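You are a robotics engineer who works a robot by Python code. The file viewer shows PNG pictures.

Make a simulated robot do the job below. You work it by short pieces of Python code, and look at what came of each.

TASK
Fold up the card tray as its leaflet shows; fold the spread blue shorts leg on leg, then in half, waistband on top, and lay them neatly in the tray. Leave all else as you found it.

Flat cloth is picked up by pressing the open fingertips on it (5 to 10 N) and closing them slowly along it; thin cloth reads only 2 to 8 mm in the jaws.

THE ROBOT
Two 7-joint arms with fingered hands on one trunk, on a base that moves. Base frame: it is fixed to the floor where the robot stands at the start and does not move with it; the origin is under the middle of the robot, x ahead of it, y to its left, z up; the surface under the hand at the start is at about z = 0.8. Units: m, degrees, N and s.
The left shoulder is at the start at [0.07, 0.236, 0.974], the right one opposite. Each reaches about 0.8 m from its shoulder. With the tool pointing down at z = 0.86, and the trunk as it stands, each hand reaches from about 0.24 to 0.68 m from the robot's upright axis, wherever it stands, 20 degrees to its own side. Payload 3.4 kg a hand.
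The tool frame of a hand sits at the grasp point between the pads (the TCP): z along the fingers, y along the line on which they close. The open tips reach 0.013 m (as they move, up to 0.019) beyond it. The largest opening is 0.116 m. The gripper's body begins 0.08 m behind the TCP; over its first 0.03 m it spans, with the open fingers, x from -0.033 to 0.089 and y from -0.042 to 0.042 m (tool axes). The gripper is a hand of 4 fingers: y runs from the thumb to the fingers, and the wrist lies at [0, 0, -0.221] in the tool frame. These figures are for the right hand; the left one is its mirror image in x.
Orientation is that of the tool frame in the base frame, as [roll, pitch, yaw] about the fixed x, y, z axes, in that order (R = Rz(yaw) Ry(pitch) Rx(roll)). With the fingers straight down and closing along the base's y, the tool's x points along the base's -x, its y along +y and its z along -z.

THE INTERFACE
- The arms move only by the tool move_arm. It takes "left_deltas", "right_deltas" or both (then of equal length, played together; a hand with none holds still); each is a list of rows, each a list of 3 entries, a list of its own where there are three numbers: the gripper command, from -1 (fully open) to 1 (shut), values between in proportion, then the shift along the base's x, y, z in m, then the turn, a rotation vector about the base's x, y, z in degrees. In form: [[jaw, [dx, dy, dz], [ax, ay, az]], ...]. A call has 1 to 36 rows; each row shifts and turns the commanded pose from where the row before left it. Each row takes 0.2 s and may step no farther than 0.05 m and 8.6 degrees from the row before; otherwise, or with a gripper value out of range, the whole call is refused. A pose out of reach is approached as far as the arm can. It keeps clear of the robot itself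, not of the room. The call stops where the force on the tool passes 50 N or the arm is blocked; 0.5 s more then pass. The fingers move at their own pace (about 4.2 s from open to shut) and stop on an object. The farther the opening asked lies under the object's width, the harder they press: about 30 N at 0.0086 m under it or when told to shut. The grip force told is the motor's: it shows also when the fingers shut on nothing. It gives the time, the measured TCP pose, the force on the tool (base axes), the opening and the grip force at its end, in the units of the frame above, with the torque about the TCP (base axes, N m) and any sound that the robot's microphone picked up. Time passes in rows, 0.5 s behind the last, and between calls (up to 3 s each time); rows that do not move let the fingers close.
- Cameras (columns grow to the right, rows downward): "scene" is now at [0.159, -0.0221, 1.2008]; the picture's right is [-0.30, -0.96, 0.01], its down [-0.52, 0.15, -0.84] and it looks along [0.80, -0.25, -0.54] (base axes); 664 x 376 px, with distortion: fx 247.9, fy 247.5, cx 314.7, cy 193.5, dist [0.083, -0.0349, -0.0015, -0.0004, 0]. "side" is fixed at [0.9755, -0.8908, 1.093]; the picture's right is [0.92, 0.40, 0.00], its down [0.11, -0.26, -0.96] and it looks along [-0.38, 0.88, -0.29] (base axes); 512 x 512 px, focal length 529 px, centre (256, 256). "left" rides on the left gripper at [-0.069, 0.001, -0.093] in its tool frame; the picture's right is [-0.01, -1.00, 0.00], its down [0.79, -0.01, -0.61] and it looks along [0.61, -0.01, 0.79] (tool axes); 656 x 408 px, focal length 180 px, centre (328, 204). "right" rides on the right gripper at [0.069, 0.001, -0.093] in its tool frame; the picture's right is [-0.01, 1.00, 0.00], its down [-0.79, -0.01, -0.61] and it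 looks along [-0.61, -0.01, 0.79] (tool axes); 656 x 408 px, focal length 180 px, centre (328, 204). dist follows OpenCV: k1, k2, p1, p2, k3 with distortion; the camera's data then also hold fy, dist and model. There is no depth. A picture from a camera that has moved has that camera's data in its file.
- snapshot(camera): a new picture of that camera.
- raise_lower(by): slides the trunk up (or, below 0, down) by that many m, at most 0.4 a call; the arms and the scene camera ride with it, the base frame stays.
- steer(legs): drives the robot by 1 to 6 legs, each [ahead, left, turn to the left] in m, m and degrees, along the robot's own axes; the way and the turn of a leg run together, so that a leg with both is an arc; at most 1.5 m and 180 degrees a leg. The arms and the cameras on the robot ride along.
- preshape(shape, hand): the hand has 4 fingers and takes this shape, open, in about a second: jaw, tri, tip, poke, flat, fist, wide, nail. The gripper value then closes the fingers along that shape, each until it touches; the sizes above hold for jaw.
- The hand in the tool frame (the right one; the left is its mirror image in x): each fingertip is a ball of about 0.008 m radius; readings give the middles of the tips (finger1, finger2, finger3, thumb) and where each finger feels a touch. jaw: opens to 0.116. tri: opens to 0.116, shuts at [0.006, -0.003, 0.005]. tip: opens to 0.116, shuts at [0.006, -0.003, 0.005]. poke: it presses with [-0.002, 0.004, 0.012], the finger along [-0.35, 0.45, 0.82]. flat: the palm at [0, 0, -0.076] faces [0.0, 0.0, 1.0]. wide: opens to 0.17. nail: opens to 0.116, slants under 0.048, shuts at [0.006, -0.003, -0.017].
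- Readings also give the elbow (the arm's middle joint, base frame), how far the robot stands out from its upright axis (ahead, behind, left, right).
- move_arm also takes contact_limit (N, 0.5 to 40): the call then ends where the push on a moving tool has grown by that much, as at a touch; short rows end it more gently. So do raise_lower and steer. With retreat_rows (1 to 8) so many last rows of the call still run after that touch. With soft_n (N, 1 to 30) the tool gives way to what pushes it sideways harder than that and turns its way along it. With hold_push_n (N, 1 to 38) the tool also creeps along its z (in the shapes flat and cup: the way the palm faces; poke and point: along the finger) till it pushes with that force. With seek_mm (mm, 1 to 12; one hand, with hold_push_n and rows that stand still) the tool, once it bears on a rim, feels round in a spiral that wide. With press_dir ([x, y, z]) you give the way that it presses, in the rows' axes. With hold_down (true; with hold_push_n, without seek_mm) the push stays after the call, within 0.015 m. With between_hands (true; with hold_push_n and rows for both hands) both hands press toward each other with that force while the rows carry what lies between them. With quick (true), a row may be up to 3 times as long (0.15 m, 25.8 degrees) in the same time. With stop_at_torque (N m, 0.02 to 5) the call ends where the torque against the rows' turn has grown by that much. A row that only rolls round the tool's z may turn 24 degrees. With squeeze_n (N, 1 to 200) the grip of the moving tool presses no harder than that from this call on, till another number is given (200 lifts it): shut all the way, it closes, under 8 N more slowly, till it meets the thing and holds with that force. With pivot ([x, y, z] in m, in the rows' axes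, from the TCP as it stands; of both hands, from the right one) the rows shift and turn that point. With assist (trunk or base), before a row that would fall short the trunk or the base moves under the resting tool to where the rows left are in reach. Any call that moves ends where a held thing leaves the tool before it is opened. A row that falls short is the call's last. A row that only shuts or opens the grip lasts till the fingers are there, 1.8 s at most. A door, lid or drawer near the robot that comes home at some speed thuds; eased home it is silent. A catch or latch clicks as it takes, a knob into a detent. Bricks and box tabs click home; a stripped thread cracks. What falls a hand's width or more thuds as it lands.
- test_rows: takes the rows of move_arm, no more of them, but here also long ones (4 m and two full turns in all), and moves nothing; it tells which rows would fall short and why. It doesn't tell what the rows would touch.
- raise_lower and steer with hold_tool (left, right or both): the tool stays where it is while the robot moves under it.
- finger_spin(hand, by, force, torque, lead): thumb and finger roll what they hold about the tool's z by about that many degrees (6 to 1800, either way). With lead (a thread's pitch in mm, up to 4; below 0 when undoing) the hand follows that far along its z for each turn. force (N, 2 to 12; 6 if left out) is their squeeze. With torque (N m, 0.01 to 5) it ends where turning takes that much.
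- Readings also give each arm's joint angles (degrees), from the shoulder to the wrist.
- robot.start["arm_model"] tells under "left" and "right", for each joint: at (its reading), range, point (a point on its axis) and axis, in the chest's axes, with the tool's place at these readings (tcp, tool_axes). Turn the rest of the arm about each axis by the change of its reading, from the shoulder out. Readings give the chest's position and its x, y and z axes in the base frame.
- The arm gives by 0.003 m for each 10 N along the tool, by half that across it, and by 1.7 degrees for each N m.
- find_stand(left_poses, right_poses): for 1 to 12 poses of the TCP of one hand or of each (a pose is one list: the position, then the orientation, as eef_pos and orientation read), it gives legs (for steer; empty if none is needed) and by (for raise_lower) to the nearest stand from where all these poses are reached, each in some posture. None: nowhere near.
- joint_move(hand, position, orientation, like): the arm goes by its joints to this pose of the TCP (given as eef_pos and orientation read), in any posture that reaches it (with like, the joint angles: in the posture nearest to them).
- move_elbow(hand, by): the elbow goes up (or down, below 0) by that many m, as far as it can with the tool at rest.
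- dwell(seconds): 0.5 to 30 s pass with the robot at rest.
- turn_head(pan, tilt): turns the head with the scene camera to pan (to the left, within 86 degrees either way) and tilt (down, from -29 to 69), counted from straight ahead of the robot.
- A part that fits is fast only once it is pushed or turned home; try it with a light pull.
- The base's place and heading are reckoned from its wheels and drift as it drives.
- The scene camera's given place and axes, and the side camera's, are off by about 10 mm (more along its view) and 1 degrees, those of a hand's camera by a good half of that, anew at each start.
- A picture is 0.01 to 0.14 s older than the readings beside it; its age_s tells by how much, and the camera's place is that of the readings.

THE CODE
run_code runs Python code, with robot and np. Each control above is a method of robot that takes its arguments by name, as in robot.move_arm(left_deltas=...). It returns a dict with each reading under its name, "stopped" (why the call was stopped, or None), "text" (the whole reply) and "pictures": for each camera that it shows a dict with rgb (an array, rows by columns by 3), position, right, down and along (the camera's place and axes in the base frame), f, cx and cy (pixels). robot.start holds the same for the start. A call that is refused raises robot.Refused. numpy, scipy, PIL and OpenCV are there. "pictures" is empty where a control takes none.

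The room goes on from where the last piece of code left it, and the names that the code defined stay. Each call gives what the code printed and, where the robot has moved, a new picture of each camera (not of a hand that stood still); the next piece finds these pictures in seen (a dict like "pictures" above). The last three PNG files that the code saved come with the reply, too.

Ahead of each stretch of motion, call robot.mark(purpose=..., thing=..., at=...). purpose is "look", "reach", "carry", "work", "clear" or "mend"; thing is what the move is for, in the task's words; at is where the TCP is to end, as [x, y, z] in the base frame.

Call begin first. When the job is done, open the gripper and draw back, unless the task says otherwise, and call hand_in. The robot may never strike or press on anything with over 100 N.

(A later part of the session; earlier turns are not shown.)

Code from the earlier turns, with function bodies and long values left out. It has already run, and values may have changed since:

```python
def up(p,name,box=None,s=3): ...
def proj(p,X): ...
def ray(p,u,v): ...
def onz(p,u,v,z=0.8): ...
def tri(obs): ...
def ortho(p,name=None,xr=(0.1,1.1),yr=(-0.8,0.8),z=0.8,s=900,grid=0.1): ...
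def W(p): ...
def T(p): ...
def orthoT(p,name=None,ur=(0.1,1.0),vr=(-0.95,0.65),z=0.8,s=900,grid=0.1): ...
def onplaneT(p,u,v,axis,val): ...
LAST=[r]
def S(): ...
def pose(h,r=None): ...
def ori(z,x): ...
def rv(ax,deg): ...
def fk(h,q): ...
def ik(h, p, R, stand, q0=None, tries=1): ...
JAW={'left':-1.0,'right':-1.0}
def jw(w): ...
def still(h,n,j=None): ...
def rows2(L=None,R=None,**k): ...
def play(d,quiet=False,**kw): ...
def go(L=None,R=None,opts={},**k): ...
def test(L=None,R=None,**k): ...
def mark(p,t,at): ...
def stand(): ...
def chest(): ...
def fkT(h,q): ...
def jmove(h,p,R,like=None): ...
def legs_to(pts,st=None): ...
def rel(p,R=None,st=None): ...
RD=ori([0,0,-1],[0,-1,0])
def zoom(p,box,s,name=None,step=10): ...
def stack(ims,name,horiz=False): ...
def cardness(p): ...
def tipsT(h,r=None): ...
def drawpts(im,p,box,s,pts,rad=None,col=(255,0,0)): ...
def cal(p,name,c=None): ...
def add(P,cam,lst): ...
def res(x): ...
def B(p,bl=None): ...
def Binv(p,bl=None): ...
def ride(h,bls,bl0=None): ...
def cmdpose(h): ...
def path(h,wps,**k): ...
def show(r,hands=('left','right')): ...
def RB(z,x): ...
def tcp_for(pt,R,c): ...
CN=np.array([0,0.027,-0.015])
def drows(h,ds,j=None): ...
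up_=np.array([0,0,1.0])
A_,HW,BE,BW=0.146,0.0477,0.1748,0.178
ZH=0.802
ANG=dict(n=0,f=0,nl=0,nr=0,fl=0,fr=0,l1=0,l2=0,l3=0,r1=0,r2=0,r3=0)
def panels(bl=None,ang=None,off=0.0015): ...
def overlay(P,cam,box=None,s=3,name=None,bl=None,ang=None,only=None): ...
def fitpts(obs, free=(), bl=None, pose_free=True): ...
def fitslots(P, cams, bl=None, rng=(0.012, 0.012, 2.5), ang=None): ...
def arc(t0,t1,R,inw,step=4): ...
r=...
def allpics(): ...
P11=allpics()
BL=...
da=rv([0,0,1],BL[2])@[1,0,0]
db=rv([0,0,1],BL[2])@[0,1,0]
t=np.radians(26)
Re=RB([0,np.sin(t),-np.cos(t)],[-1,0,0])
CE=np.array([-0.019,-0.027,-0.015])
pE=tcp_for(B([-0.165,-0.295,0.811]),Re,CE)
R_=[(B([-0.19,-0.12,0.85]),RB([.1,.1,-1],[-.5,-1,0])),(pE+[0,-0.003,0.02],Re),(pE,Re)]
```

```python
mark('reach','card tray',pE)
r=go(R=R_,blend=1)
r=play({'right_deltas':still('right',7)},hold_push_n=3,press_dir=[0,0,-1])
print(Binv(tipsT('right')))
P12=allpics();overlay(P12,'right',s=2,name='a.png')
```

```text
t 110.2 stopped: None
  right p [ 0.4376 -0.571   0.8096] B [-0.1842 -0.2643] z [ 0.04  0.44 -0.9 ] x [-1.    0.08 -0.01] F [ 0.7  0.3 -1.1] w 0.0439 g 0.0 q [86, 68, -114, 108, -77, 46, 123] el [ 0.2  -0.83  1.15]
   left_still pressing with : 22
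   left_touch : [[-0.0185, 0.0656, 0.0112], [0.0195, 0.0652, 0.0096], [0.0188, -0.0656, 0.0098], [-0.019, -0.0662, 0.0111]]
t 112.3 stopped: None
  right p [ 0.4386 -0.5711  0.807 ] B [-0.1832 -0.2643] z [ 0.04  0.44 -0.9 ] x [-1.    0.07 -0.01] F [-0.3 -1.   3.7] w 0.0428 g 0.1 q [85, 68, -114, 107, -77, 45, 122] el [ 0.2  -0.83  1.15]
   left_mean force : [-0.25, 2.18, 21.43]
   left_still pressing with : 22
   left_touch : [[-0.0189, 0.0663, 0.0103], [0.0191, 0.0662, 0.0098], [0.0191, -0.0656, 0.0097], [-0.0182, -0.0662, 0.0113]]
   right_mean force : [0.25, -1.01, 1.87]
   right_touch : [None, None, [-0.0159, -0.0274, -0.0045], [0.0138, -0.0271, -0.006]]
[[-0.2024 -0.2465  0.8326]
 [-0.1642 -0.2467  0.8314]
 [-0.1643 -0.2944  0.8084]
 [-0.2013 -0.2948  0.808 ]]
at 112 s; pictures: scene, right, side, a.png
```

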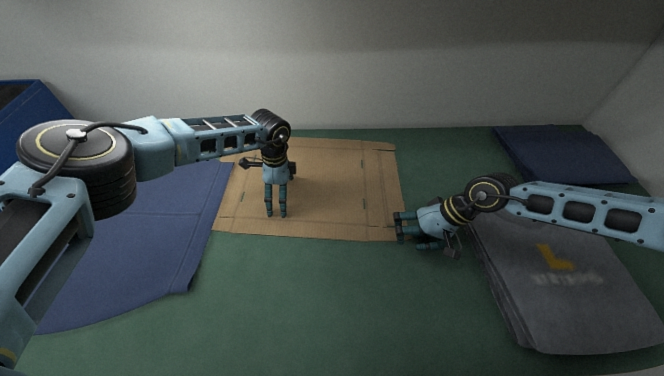

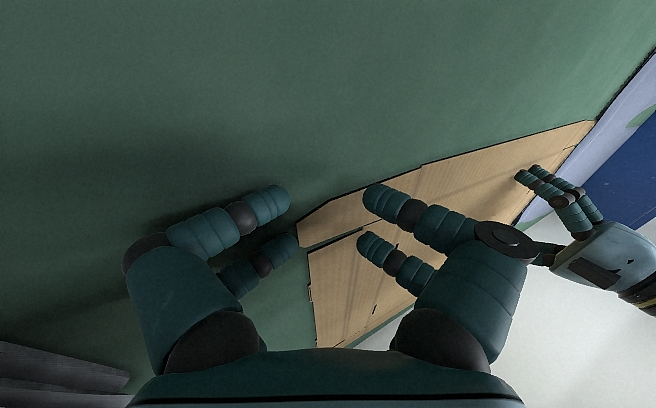

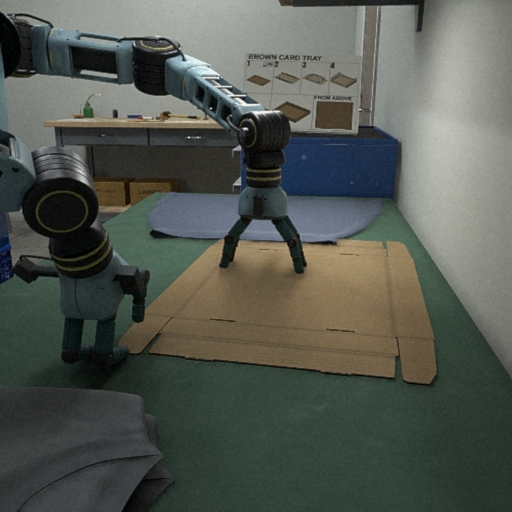

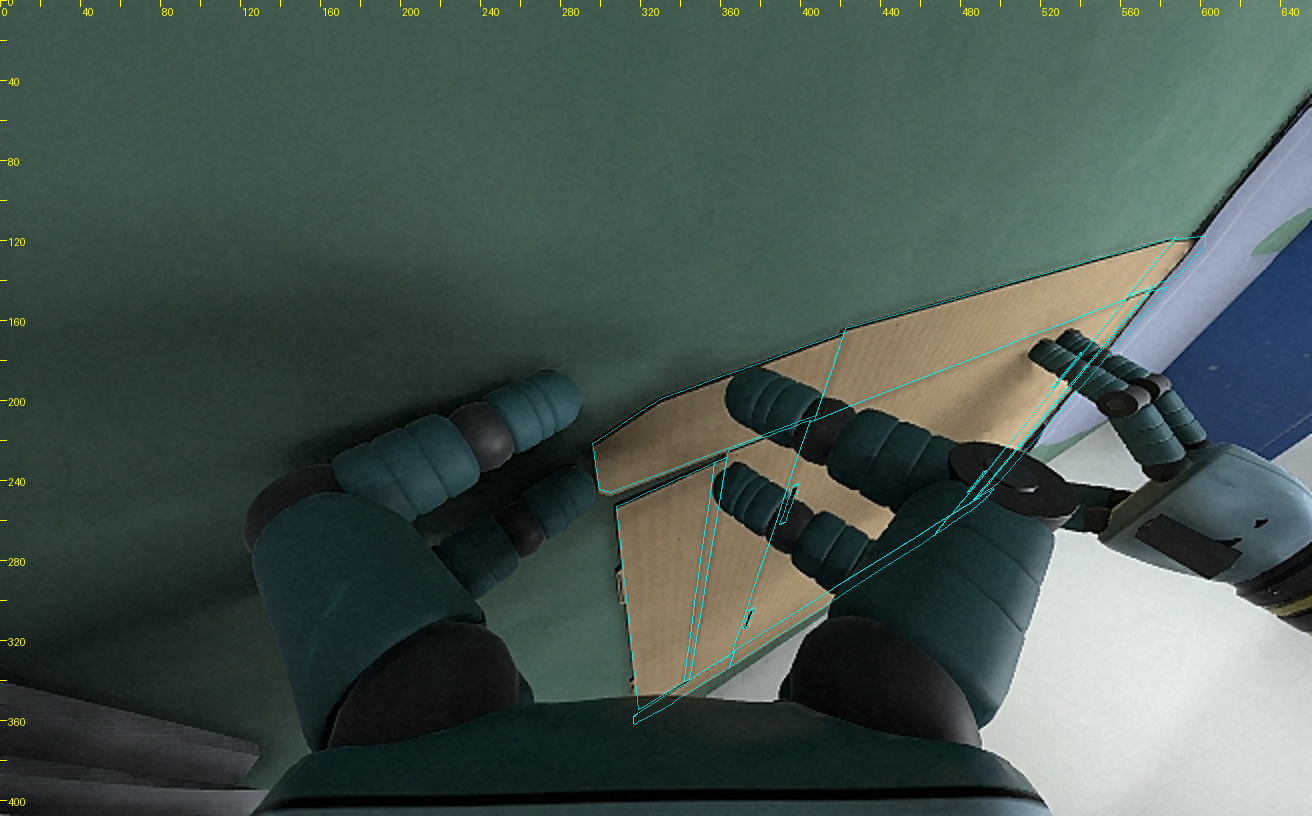

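```python
mark('work','card tray',B([-0.184,-0.205,0.895]))
ds=[db*0.003,db*0.003,db*0.0023,up_*0.002+db*0.0002]+arc(0,12,0.107,db,3)
r=play({'right_deltas':drows('right',ds)})
def radial(th,inw): return -(T(S()['right_wrist_force'])-[0.4,0,-0.5])@(inw*np.cos(np.radians(th))-up_*np.sin(np.radians(th)))
print(Binv(tipsT('right'))[2],radial(12,db))
th=12
while th<60 and r.get('right_touch') and not r['stopped']:
    corr=np.clip((6.5-radial(th,db))*0.0003,-0.0015,0.0015)*(db*np.cos(np.radians(th))-up_*np.sin(np.radians(th)))
    ds=arc(th,th+16,0.107,db,4);ds[0]=ds[0]+corr;th+=16
    r=play({'right_deltas':drows('right',ds)});print(th,Binv(tipsT('right'))[2],radial(th,db))
```

```text
t 114.5 stopped: None
  right p [ 0.4393 -0.5629  0.8298] B [-0.1832 -0.2561] z [ 0.04  0.44 -0.9 ] x [-1.    0.08 -0.01] F [-0.5 -5.4 -0.8] w 0.0432 g 0.0 q [88, 69, -113, 110, -78, 48, 126] el [ 0.2  -0.83  1.16]
   left_still pressing with : 22
   left_touch : [[-0.0191, 0.0661, 0.011], [0.0185, 0.0658, 0.0117], [0.0195, -0.0659, 0.0098], [-0.0187, -0.0662, 0.0108]]
   right_touch : [None, None, [-0.0183, -0.0277, -0.0058], None]
[-0.1644 -0.2863  0.8311] 5.263597747266123
t 116.0 stopped: None
  right p [ 0.4401 -0.5525  0.8592] B [-0.1832 -0.2457] z [ 0.05  0.43 -0.9 ] x [-1.    0.08 -0.01] F [-0.  -8.4  1.9] w 0.0428 g 0.1 q [91, 69, -111, 113, -78, 52, 130] el [ 0.19 -0.83  1.17]
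   left_still pressing with : 22
   left_touch : [[-0.019, 0.0656, 0.0109], [0.0197, 0.0657, 0.0096], [0.0191, -0.0663, 0.0099], [-0.0187, -0.066, 0.0103]]
   right_touch : [None, None, [-0.0179, -0.0258, -0.0062], None]
28 [-0.1637 -0.2772  0.8625] 8.508765307583095
t 117.4 stopped: None
  right p [ 0.4414 -0.5351  0.8837] B [-0.1833 -0.2283] z [ 0.04  0.43 -0.9 ] x [-1.    0.08 -0.01] F [ 0.7 -4.9  3.5] w 0.0432 g 0.1 q [93, 68, -110, 115, -78, 54, 134] el [ 0.2  -0.83  1.17]
   left_still pressing with : 22
   left_touch : [[-0.0193, 0.0657, 0.01], [0.0188, 0.066, 0.0097], [0.0191, -0.0656, 0.0102], [-0.0187, -0.0659, 0.0114]]
   right_touch : [None, None, [-0.0169, -0.0269, -0.0062], None]
44 [-0.1644 -0.2582  0.8856] 6.287280675694483
t 118.9 stopped: None
  right p [ 0.4435 -0.5106  0.9029] B [-0.1832 -0.2036] z [ 0.05  0.43 -0.9 ] x [-1.    0.08 -0.01] F [ 1.3 -3.4  3.4] w 0.0428 g 0.0 q [95, 65, -108, 116, -78, 55, 140] el [ 0.21 -0.82  1.18]
   left_still pressing with : 22
   left_touch : [[-0.0189, 0.0662, 0.0092], [0.0187, 0.0667, 0.0105], [0.0193, -0.0659, 0.0099], [-0.0189, -0.0658, 0.0114]]
   right_touch : [None, None, [-0.0174, -0.0251, -0.0059], None]
60 [-0.1643 -0.2335  0.9048] 5.045548852985601
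at 119 s; pictures: scene, right, side
```

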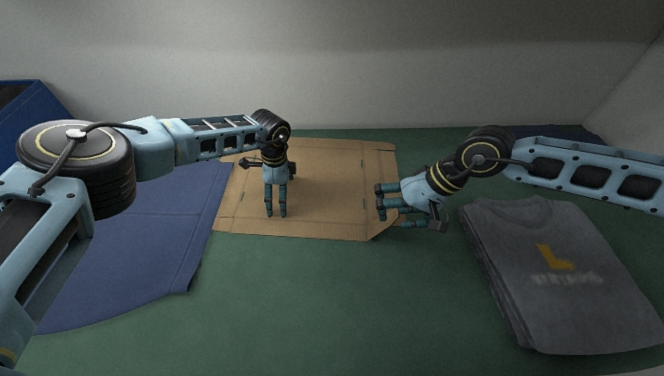

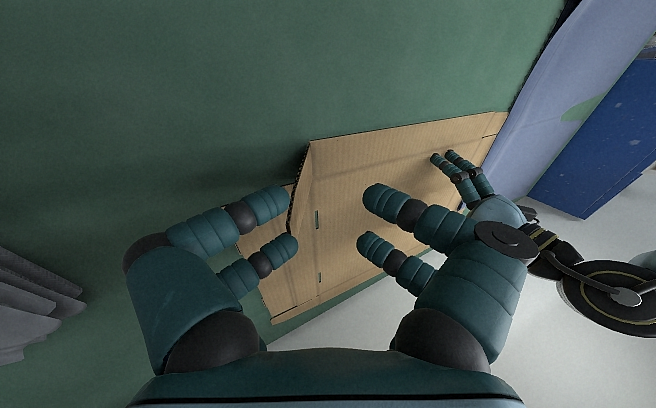

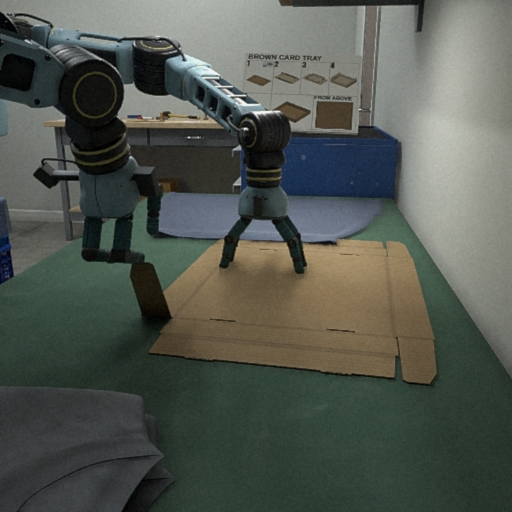

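```python
th=np.radians(60);out=-db*np.cos(th)+up_*np.sin(th)
r=play({'right_deltas':drows('right',[out*0.004,out*0.004]+arc(60,48,0.115,db,4))})
P13=allpics()
stack([overlay(P13,'right',(200,100,420,340),4,ang=dict(nr=40),only=['nr','n']),overlay(P13,'side',(70,230,200,370),5,ang=dict(nr=40),only=['nr','n'])],'a.png',True)
```

```text
t 120.4 stopped: None
  right p [ 0.4412 -0.5327  0.8938] B [-0.1837 -0.2258] z [ 0.04  0.44 -0.9 ] x [-1.    0.08 -0.01] F [ 0.5 -0.1 -1. ] w 0.0435 g 0.0 q [94, 68, -108, 116, -78, 56, 135] el [ 0.2  -0.83  1.17]
   left_still pressing with : 22
   left_touch : [[-0.0195, 0.0659, 0.0109], [0.0186, 0.0664, 0.0102], [0.0192, -0.066, 0.01], [-0.0192, -0.0661, 0.0114]]
at 120 s; pictures: scene, right, side, a.png
```

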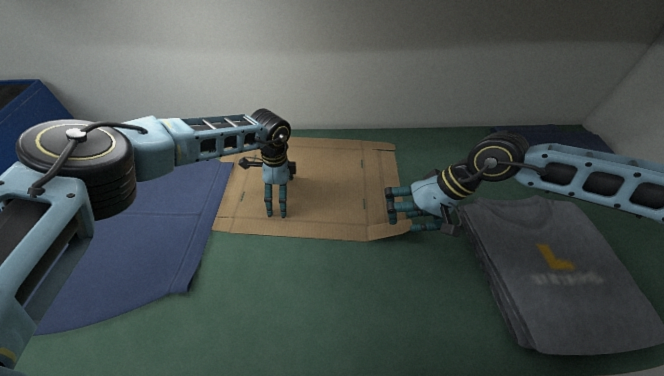

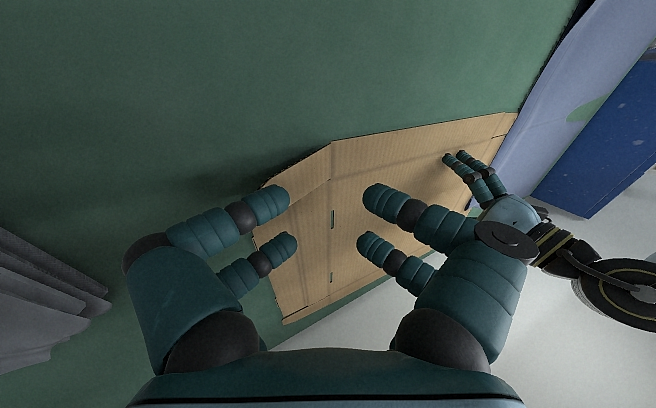

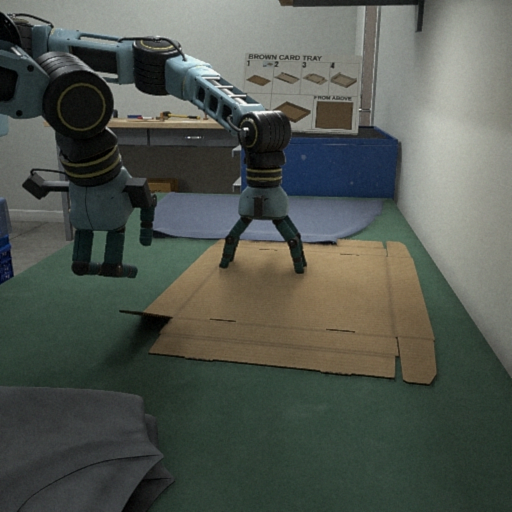

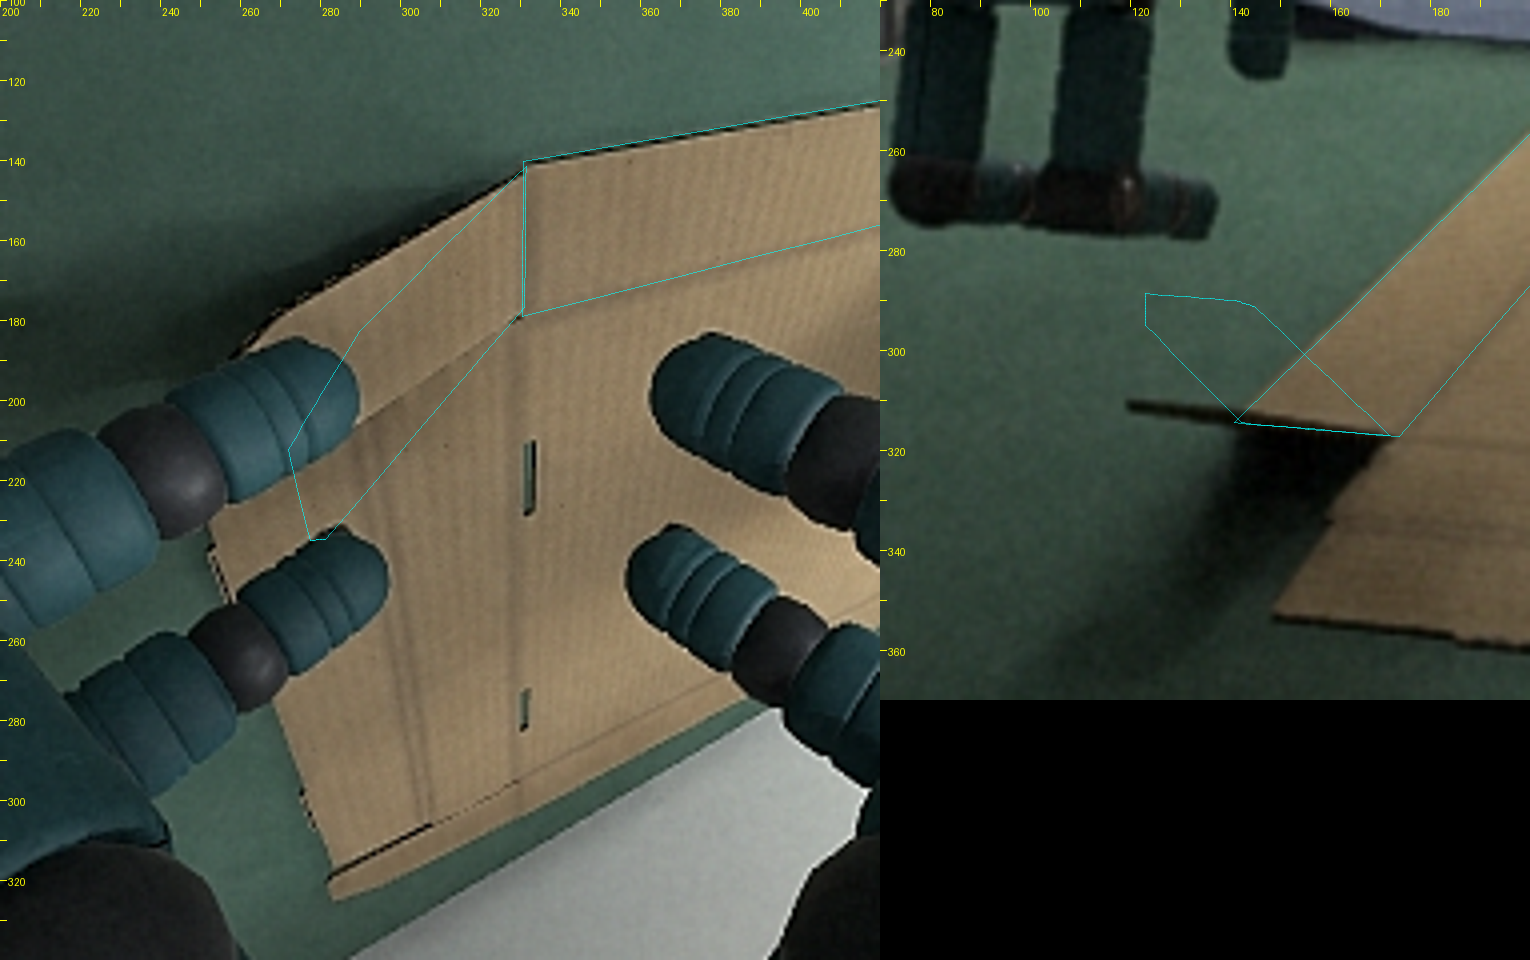

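```python
_,g=fitpts([(P13,'side','nr',3,119.5,309.8),(P13,'right','nr',4,268.5,179.5)],free=['nr'],pose_free=False);ANG.update(g)
t=np.radians(36);Re2=RB([0,np.sin(t),-np.cos(t)],[-1,0,0]);ae=-0.166
Q=B([ae,-BE-0.088*np.cos(np.radians(40)),ZH+0.088*np.sin(np.radians(40))])
pQ=tcp_for(Q,Re2,[-0.019,0,-0.016])
mark('reach','card tray',pQ)
R_=[(tcp_for(B([ae,-0.283,0.872]),Re2,CE),Re2),(tcp_for(B([ae,-0.292,0.850]),Re2,CE),Re2),(tcp_for(B([ae,-0.288,0.834]),Re2,CE),Re2),(tcp_for(B([ae,-0.270,0.834]),Re2,CE),Re2),(pQ,Re2)]
r=go(R=R_,vmax=0.012)
r=play({'right_deltas':still('right',7,1.0)},squeeze_n=10);print(r['right_fingertips'])
```

```text
fit [ 0.6426 -0.3225 -4.6379] {'nr': 26.4} res [-0.5  0.3  1.6 -2.7]
t 122.9 stopped: None
  right p [ 0.4393 -0.5397  0.8449] B [-0.1851 -0.233 ] z [ 0.04  0.59 -0.81] x [-1.    0.08  0.01] F [ 0.7  0.2 -1. ] w 0.0435 g 0.1 q [86, 70, -111, 109, -65, 44, 116] el [ 0.19 -0.83  1.15]
   left_still pressing with : 22
   left_touch : [[-0.0191, 0.0662, 0.0109], [0.0189, 0.0658, 0.0101], [0.0188, -0.0665, 0.01], [-0.0189, -0.0667, 0.0108]]
t 126.1 stopped: None
  right p [ 0.4393 -0.5396  0.8448] B [-0.185  -0.2329] z [ 0.04  0.59 -0.81] x [-1.    0.08  0.01] F [ 0.8  0.4 -1.7] w 0.0 g 3.3 q [86, 70, -111, 109, -65, 44, 115] el [ 0.19 -0.83  1.15]
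   left_mean force : [-0.65, 1.84, 21.55]
   left_still pressing with : 22
   left_touch : [[-0.0196, 0.0656, 0.0111], [0.0188, 0.0664, 0.0104], [0.0191, -0.0658, 0.0094], [-0.0182, -0.0661, 0.0104]]
   right_mean force : [0.4, 0.35, -1.45]
   right_touch : [None, [-0.019, 0.0016, -0.0164], [-0.0198, -0.0023, -0.0189], None]
[[0.0194, 0.0064, -0.0184], [-0.0193, 0.008, -0.0178], [-0.0198, -0.0082, -0.0183], [0.0195, -0.006, -0.0184]]
at 126 s; pictures: scene, right, side
```

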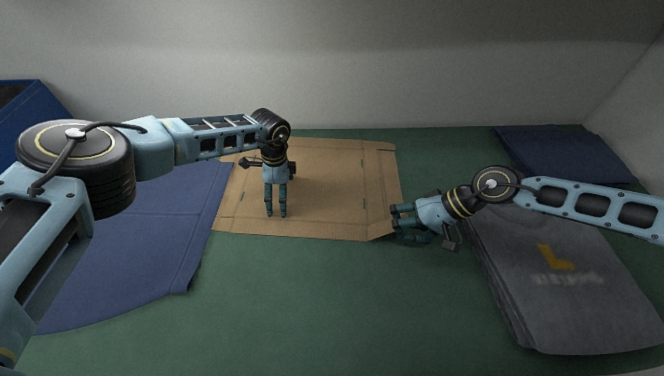

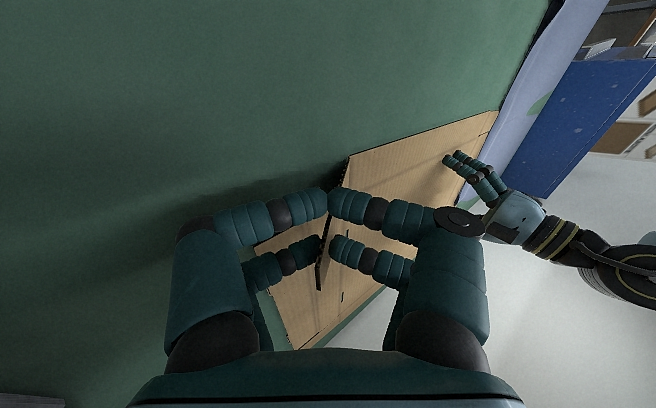

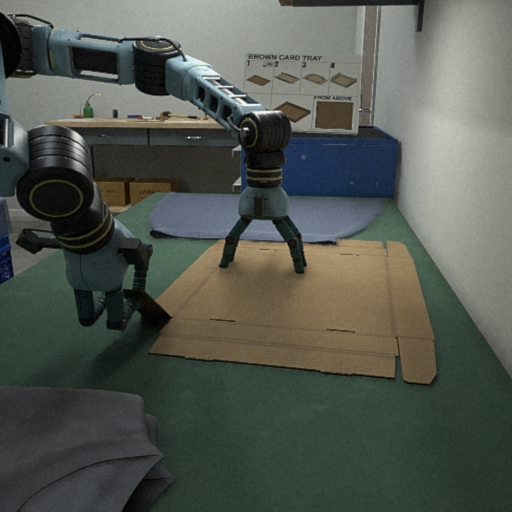

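```python
mark('carry','card tray',pose('right')[0]+[0,-0.085,0])
pl,Rl=pose('left')
r=go(L=[(pl+[-0.02,0,0.05],None)],vmax=0.02)
print(r['right_grasp_force'])
pr=pose('right')[0]
r=go(R=[(pr+[0,-0.04,-0.002],None),(pr+[0,-0.082,-0.002],None)],vmax=0.008)
P14=allpics()
```

```text
t 127.7 stopped: None
  left p [ 0.5605 -0.2547  0.8614] B [-0.0873  0.0609] z [-0.    0.01 -1.  ] x [-0.1  -1.   -0.01] F [ 0.5 -0.5  0.2] w 0.1156 g 0.0 q [94, 18, -112, 72, -80, 71, 45] el [ 0.34 -0.05  1.18]
   right_touch : [None, [-0.0195, 0.0024, -0.0169], [-0.0189, -0.0022, -0.0188], None]
3.2
t 131.2 stopped: None
  right p [ 0.4402 -0.6213  0.8418] B [-0.1776 -0.3143] z [ 0.04  0.59 -0.81] x [-1.    0.08  0.01] F [ 0.8  0.5 -2. ] w 0.0 g 2.7 q [83, 78, -108, 102, -58, 52, 100] el [ 0.15 -0.85  1.15]
   right_touch : [None, [-0.0194, 0.0028, -0.0164], [-0.0179, -0.0018, -0.0198], None]
at 131 s; pictures: scene, right, left, side
```

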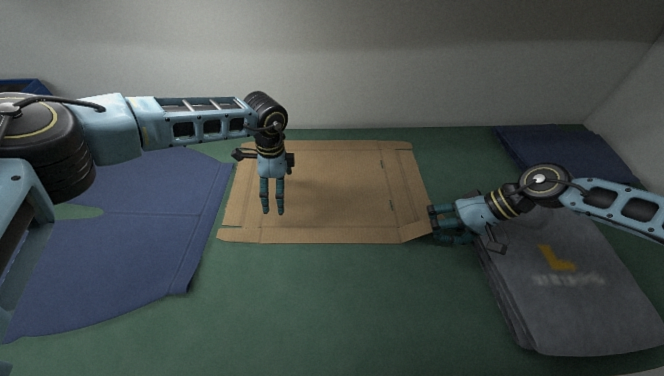

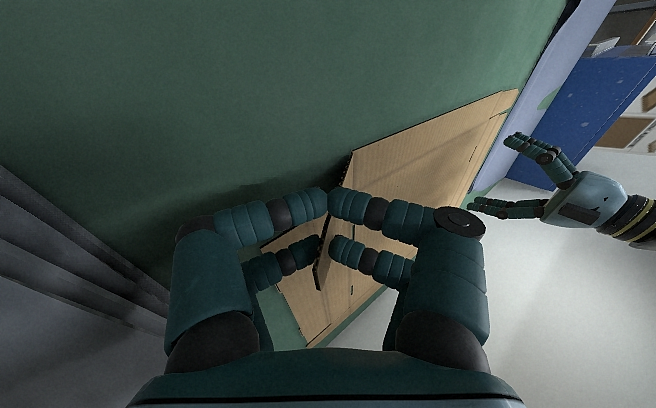

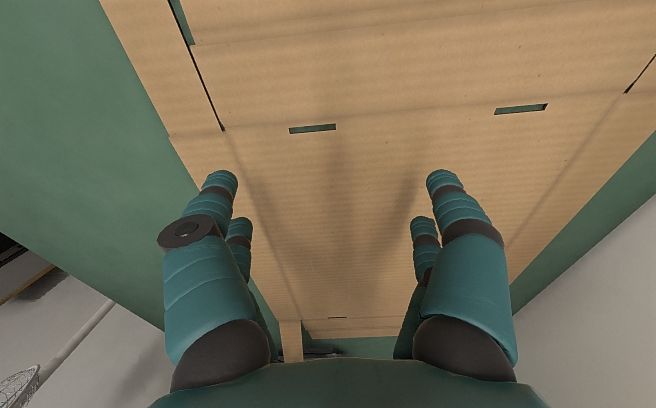

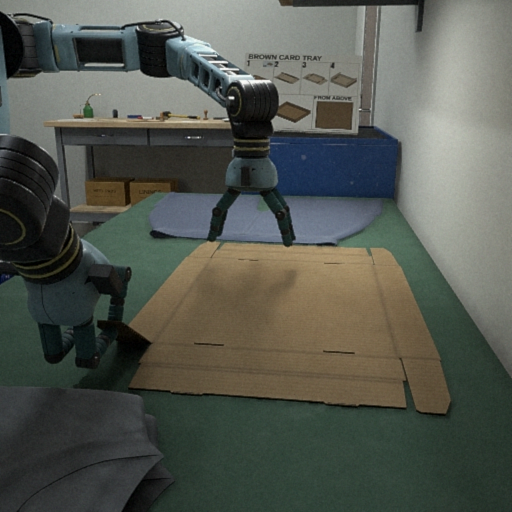

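```python
BL,_=fitpts([(P14,'left','slot-11',(1,2,.5),289,130.7),(P14,'left','slot-11',(0,3,.5),336,127),(P14,'left','slot11',(0,3,.5),495,111.5),(P14,'left','slot11',(1,2,.5),546,106),(P14,'side','slot-1-1',(1,2,.5),194,343.5),(P14,'side','slot1-1',(1,2,.5),355,353.5)],bl=[0.62,-0.40,0])
stack([overlay(P14,'left',s=2,ang=dict(nr=38)),overlay(P14,'side',(100,220,460,420),3.6,ang=dict(nr=38))],'a.png')
Rb=rv([0,0,1],BL[2])@RD;da=rv([0,0,1],BL[2])@[1,0,0];db=rv([0,0,1],BL[2])@[0,1,0]
t=np.radians(20);Rn=RB([np.sin(t),0,-np.cos(t)],[0,-1,0]);b0=0.0
print(ik('left',tcp_for(B([-0.207,b0,0.812]),Rn,CN),Rn,stand()))
```

```text
fit [ 0.6263 -0.389  -0.407 ] {} res [-0.1  0.4 -0.7 -0.3  0.1 -0.1  0.7  0.5  0.1  0.3 -0.2 -0.2]
(np.float64(0.0), array([  86.,    5., -114.,   93., -117.,   66.,   98.]), array([ 0.343, -0.113,  1.145]), array([ 0.374, -0.387,  1.015]))
at 131 s; pictures: a.png
```

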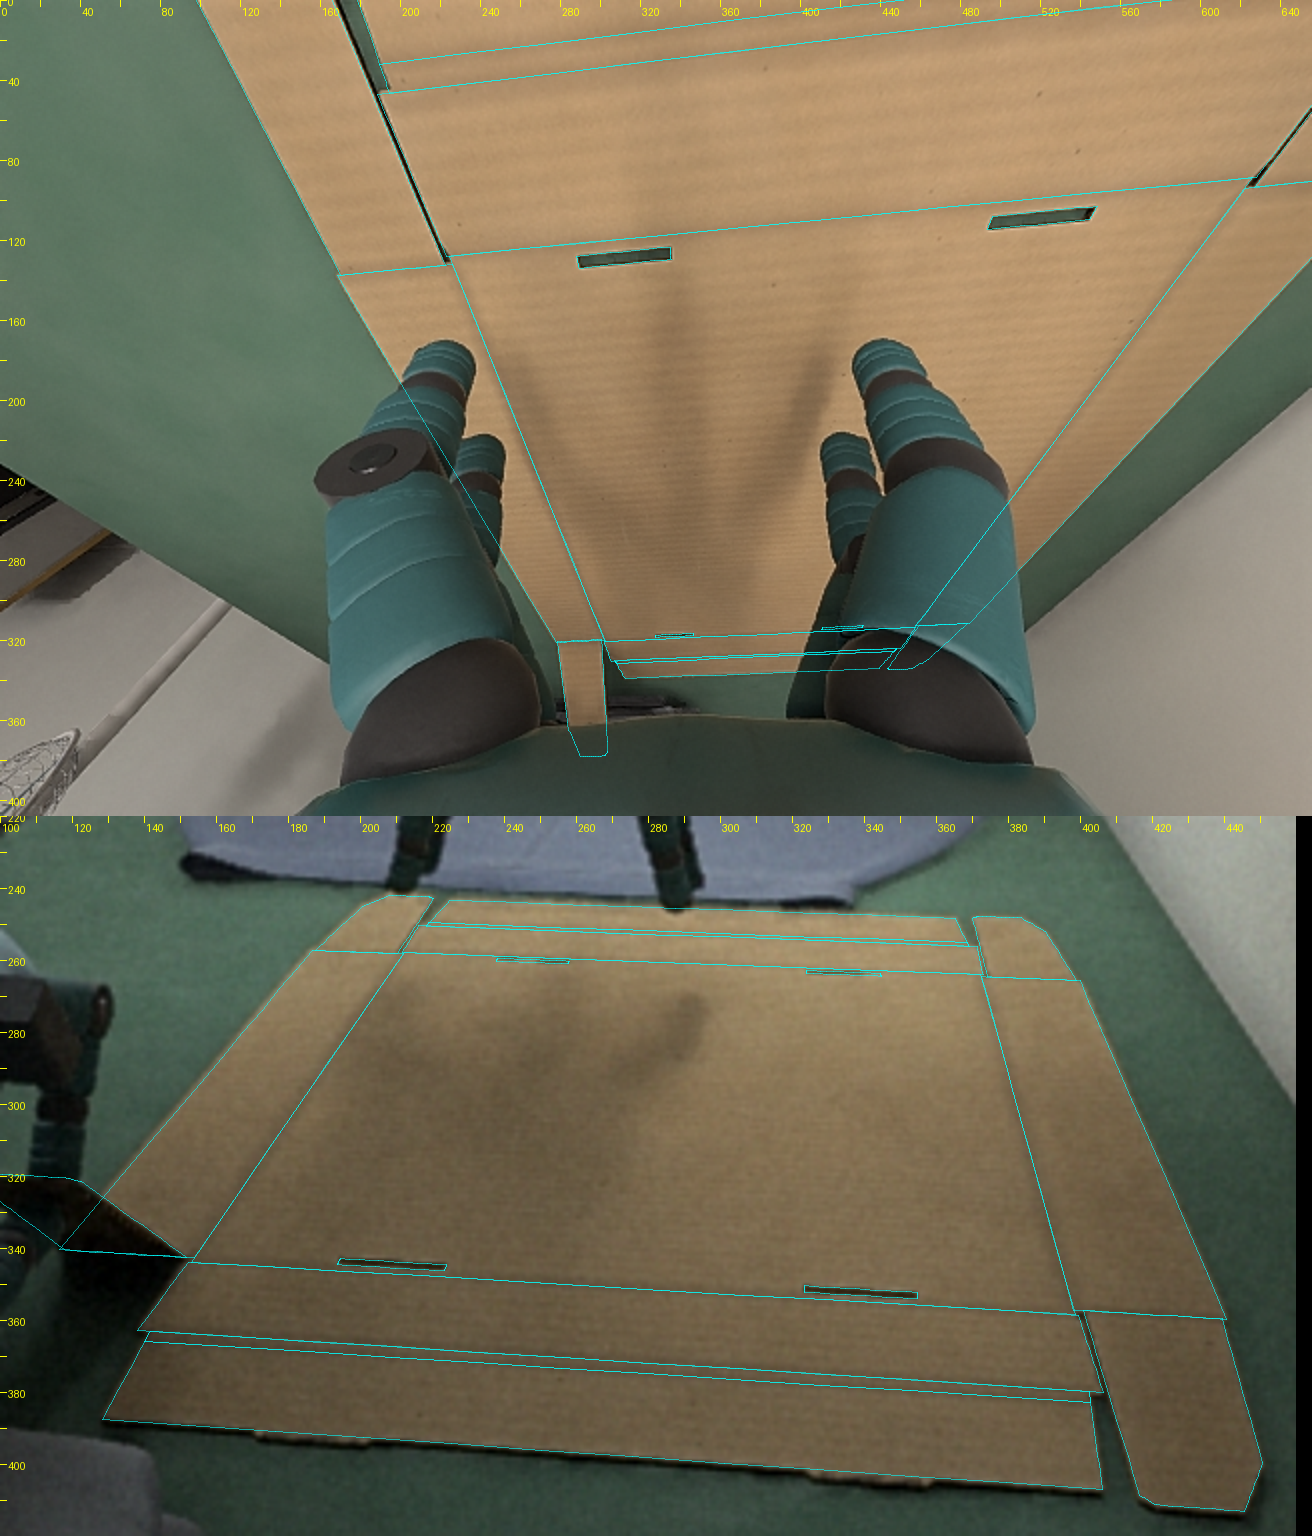

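```python
t=np.radians(28);Rn=RB([np.sin(t),0,-np.cos(t)],[0,-1,0]);b0=0.035
mark('reach','card tray',tcp_for(B([-0.212,b0,0.813]),Rn,CN))
r=robot.preshape(shape='nail',hand='left');LAST[0]=r;JAW['left']=-1
pr=pose('right')[0];PR0=pr.copy()
L_=[(tcp_for(B([-0.20,0.08,0.86]),Rn,CN),RB([.3,0,-1],[0,-1,0]),jw(0.044)),(tcp_for(B([-0.222,b0,0.83]),Rn,CN),Rn),(tcp_for(B([-0.222,b0,0.815]),Rn,CN),Rn)]
r=go(L=L_,R=[(pr+[0,0.003,0.034],None)],vmax=0.02,n=12)
P15=allpics()
```

```text
t 135.7 stopped: None
  left p [ 0.4349 -0.3509  0.8157] B [-0.1917  0.0367] z [ 0.47 -0.   -0.88] x [-0. -1. -0.] F [-0.9 -0.1  0.9] w 0.0432 g 0.0 q [95, 8, -124, 111, -129, 68, 117] el [ 0.34 -0.1   1.18]
  right p [ 0.439  -0.6176  0.8759] B [-0.1857 -0.23  ] z [ 0.04  0.59 -0.81] x [-1.    0.08  0.01] F [-0.  -0.1 -2.5] w 0.0 g 2.7 q [86, 81, -106, 106, -60, 56, 104] el [ 0.14 -0.85  1.16]
   right_touch : [None, [-0.0193, 0.0012, -0.0171], [-0.0181, -0.0012, -0.0195], None]
at 136 s; pictures: scene, right, left, side
```

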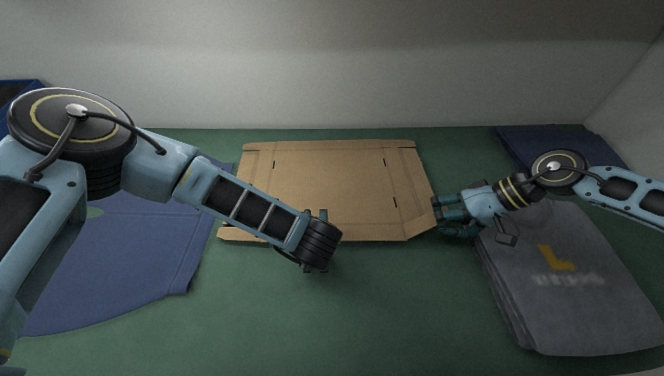

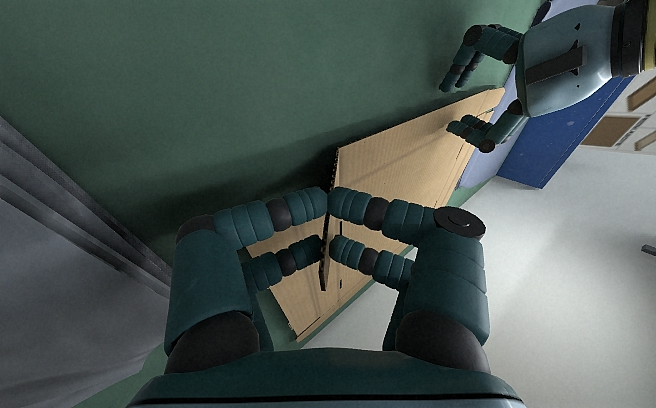

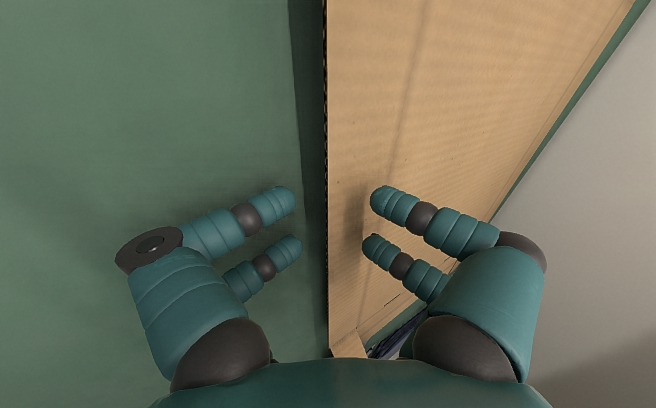

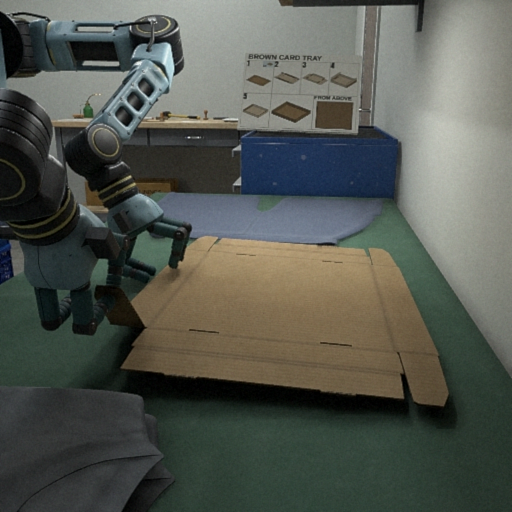

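```python
stack([zoom(P15['side'],(110,225,260,380),5),zoom(P15['right'],(320,70,520,225),5)],'a.png',True)
def plane_of(P,cam,a,b):
    p=cal(P[cam],cam);n=np.cross(T(ray(p,*a)),T(ray(p,*b)));n/=np.linalg.norm(n);return n,n@T(p['position'])
def line_pt(pls,v):
    A=np.array([p[0] for p in pls]+[[0,100,0]]);b=np.array([p[1] for p in pls]+[100*v]);return np.linalg.lstsq(A,b,rcond=None)[0]
pls=[plane_of(P15,'left',(326.5,0),(329,350)),plane_of(P15,'right',(339,148),(485,92)),plane_of(P15,'side',(131,302),(197,243.5))]
for v in(-0.25,-0.354,-0.55):print(Binv(line_pt(pls,v)),Binv(line_pt(pls[:2],v)))
```

```text
[-0.1936  0.1376  0.815 ] [-0.0308  0.1388  0.5118]
[-0.1956  0.0336  0.82  ] [-0.0622  0.0345  0.5716]
[-0.1993 -0.1624  0.8296] [-0.1213 -0.1619  0.6844]
at 136 s; pictures: a.png
```

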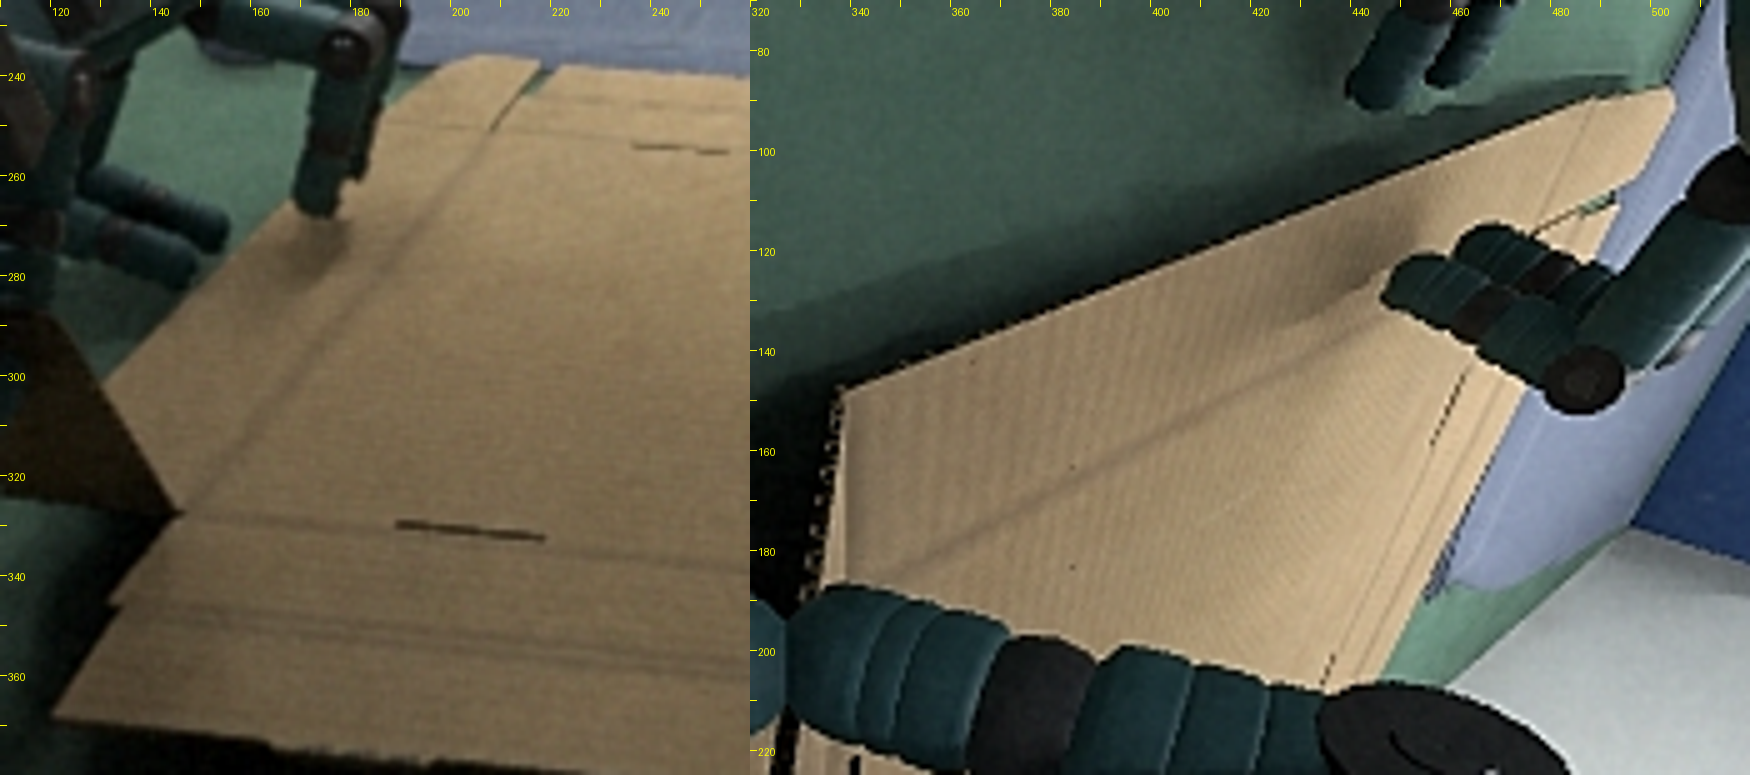

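```python
mark('reach','card tray',tcp_for(B([-0.183,b0,0.81]),Rn,CN))
pr=pose('right')[0]
r=go(L=[(tcp_for(B([-0.212,b0,0.8097]),Rn,CN),Rn),(tcp_for(B([-0.184,b0,0.8097]),Rn,CN),Rn)],R=[(pr+[0,0,0.008],None),(pr+[0,0,0.009],None)],vmax=0.008)
mark('clear','card tray',pr+[-0.05,0,0.0])
r=go(R=[(PR0+[0,0,0.012],None)],vmax=0.01)
r=play({'right_deltas':still('right',4,jw(0.035))})
P16=allpics()
```

```text
t 137.6 stopped: None
  left p [ 0.4742 -0.3535  0.8087] B [-0.1524  0.0344] z [ 0.47 -0.01 -0.88] x [-0.01 -1.    0.  ] F [-1.4 -0.3  1.1] w 0.0432 g 0.1 q [94, 8, -124, 102, -126, 62, 111] el [ 0.34 -0.1   1.18]
  right p [ 0.4398 -0.6181  0.8842] B [-0.1849 -0.2304] z [ 0.04  0.59 -0.81] x [-1.    0.08  0.01] F [ 0.7  0.7 -2.6] w 0.0 g 3.1 q [87, 81, -105, 106, -60, 57, 105] el [ 0.14 -0.85  1.16]
   right_touch : [None, [-0.0186, 0.0002, -0.0169], [-0.0179, -0.0022, -0.0183], None]
t 139.2 stopped: None
  right p [ 0.4393 -0.6211  0.853 ] B [-0.1854 -0.2334] z [ 0.04  0.59 -0.81] x [-1.    0.08  0.01] F [-0.2 -0.1 -1. ] w 0.0 g 2.5 q [83, 79, -106, 103, -59, 54, 101] el [ 0.15 -0.85  1.16]
   left_touch : [None, [0.0201, 0.03, -0.028], None, None]
   right_touch : [None, [-0.0186, 0.003, -0.0159], [-0.0195, -0.0033, -0.0196], None]
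t 141.3 stopped: None
  right p [ 0.4395 -0.6208  0.8528] B [-0.1852 -0.2332] z [ 0.04  0.59 -0.81] x [-1.    0.08  0.01] F [-0.   0.3 -1.7] w 0.0343 g 0.1 q [83, 79, -106, 103, -59, 54, 101] el [ 0.15 -0.85  1.16]
   left_mean force : [-1.33, -0.6, 0.27]
   left_touch : [None, [0.0196, 0.029, -0.0277], None, None]
   right_mean force : [-0.04, 0.23, -1.48]
at 141 s; pictures: scene, right, left, side
```

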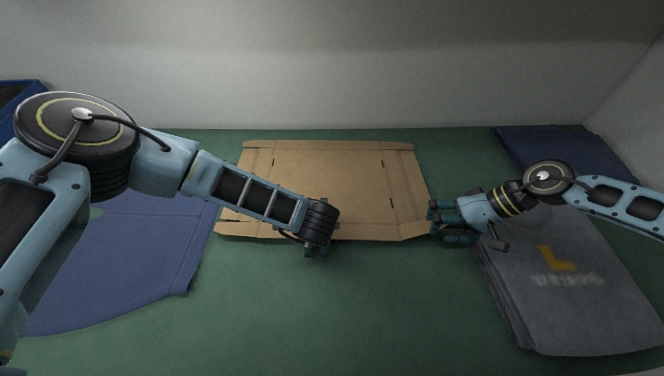

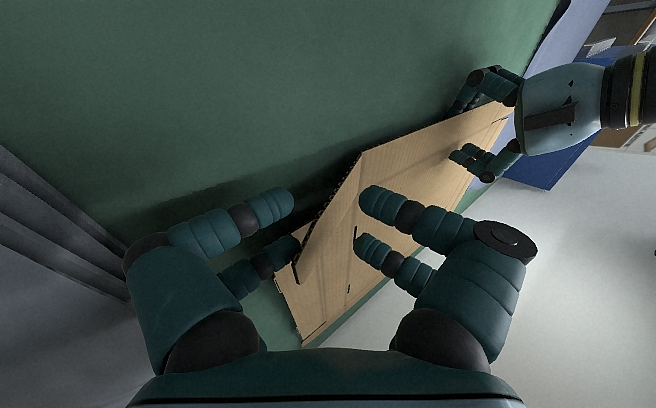

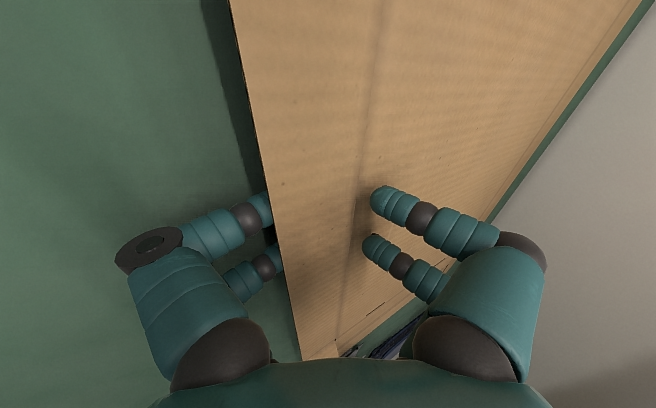

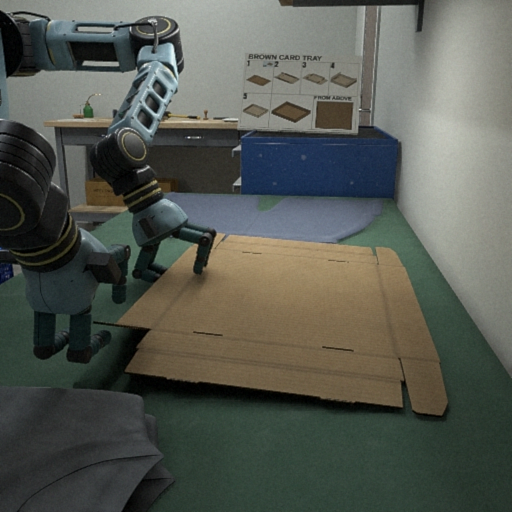

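```python
pr=pose('right')[0]
r=go(R=[(pr+[-0.045,0,-0.002],None),(pr+[-0.05,0.01,0.04],None)],vmax=0.02)
r=robot.preshape(shape='jaw',hand='right');LAST[0]=r;JAW['right']=-1
pH=B([-0.06,-0.042,0.84])
mark('work','card tray',pH-[0,0,0.026])
R_=[(B([-0.15,-0.14,0.91]),RB([0,.2,-1],[-.6,-.8,0])),(pH+[0,-0.01,0.03],Rb),(pH,Rb)]
test(R=R_)
r=go(R=R_,blend=1)
r=go(R=[(pH-[0,0,0.024],Rb)],vmax=0.004,opts=dict(contact_limit=25));show(r)
P17=allpics()
```

```text
t 143.0 stopped: None
  right p [ 0.3891 -0.6108  0.8921] B [-0.2356 -0.2235] z [ 0.04  0.58 -0.81] x [-1.    0.08  0.01] F [ 0.4 -0.2 -2. ] w 0.0343 g 0.0 q [84, 91, -103, 119, -64, 56, 109] el [ 0.1  -0.86  1.17]
   left_touch : [None, [0.0192, 0.0299, -0.0276], None, None]
17 rows: every row is in reach
right fingertips at the last pose, as now bent (base frame): [[0.61, -0.283, 0.834], [0.6, -0.246, 0.835], [0.724, -0.209, 0.835], [0.734, -0.245, 0.835]]
t 148.6 stopped: None
  right p [ 0.5667 -0.4304  0.8393] B [-0.0593 -0.0419] z [-0.01  0.01 -1.  ] x [-0.01 -1.   -0.01] F [ 0.4 -0.2 -0.3] w 0.1142 g 0.2 q [87, 17, -106, 67, -86, 73, 51] el [ 0.34 -0.64  1.15]
t 150.6 stopped: None
  right p [ 0.5661 -0.431   0.8168] B [-0.0599 -0.0424] z [-0. -0. -1.] x [-0.01 -1.    0.  ] F [ 0.7 -0.5  0.5] w 0.1142 g 0.0 q [85, 16, -107, 65, -87, 71, 51] el [ 0.34 -0.63  1.14]
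t 150.6 stopped: None
  left p [ 0.4743 -0.3528  0.8087] B [-0.1523  0.0351] z [ 0.47 -0.01 -0.88] x [-0.01 -1.    0.  ] F [-1.3 -0.   0.9] w 0.0435 g 0.0 q [94, 8, -124, 103, -126, 62, 111] el [ 0.34 -0.1   1.18]
  right p [ 0.5661 -0.431   0.8168] B [-0.0599 -0.0424] z [-0. -0. -1.] x [-0.01 -1.    0.  ] F [ 0.7 -0.5  0.5] w 0.1142 g 0.0 q [85, 16, -107, 65, -87, 71, 51] el [ 0.34 -0.63  1.14]
at 151 s; pictures: scene, right, side
```

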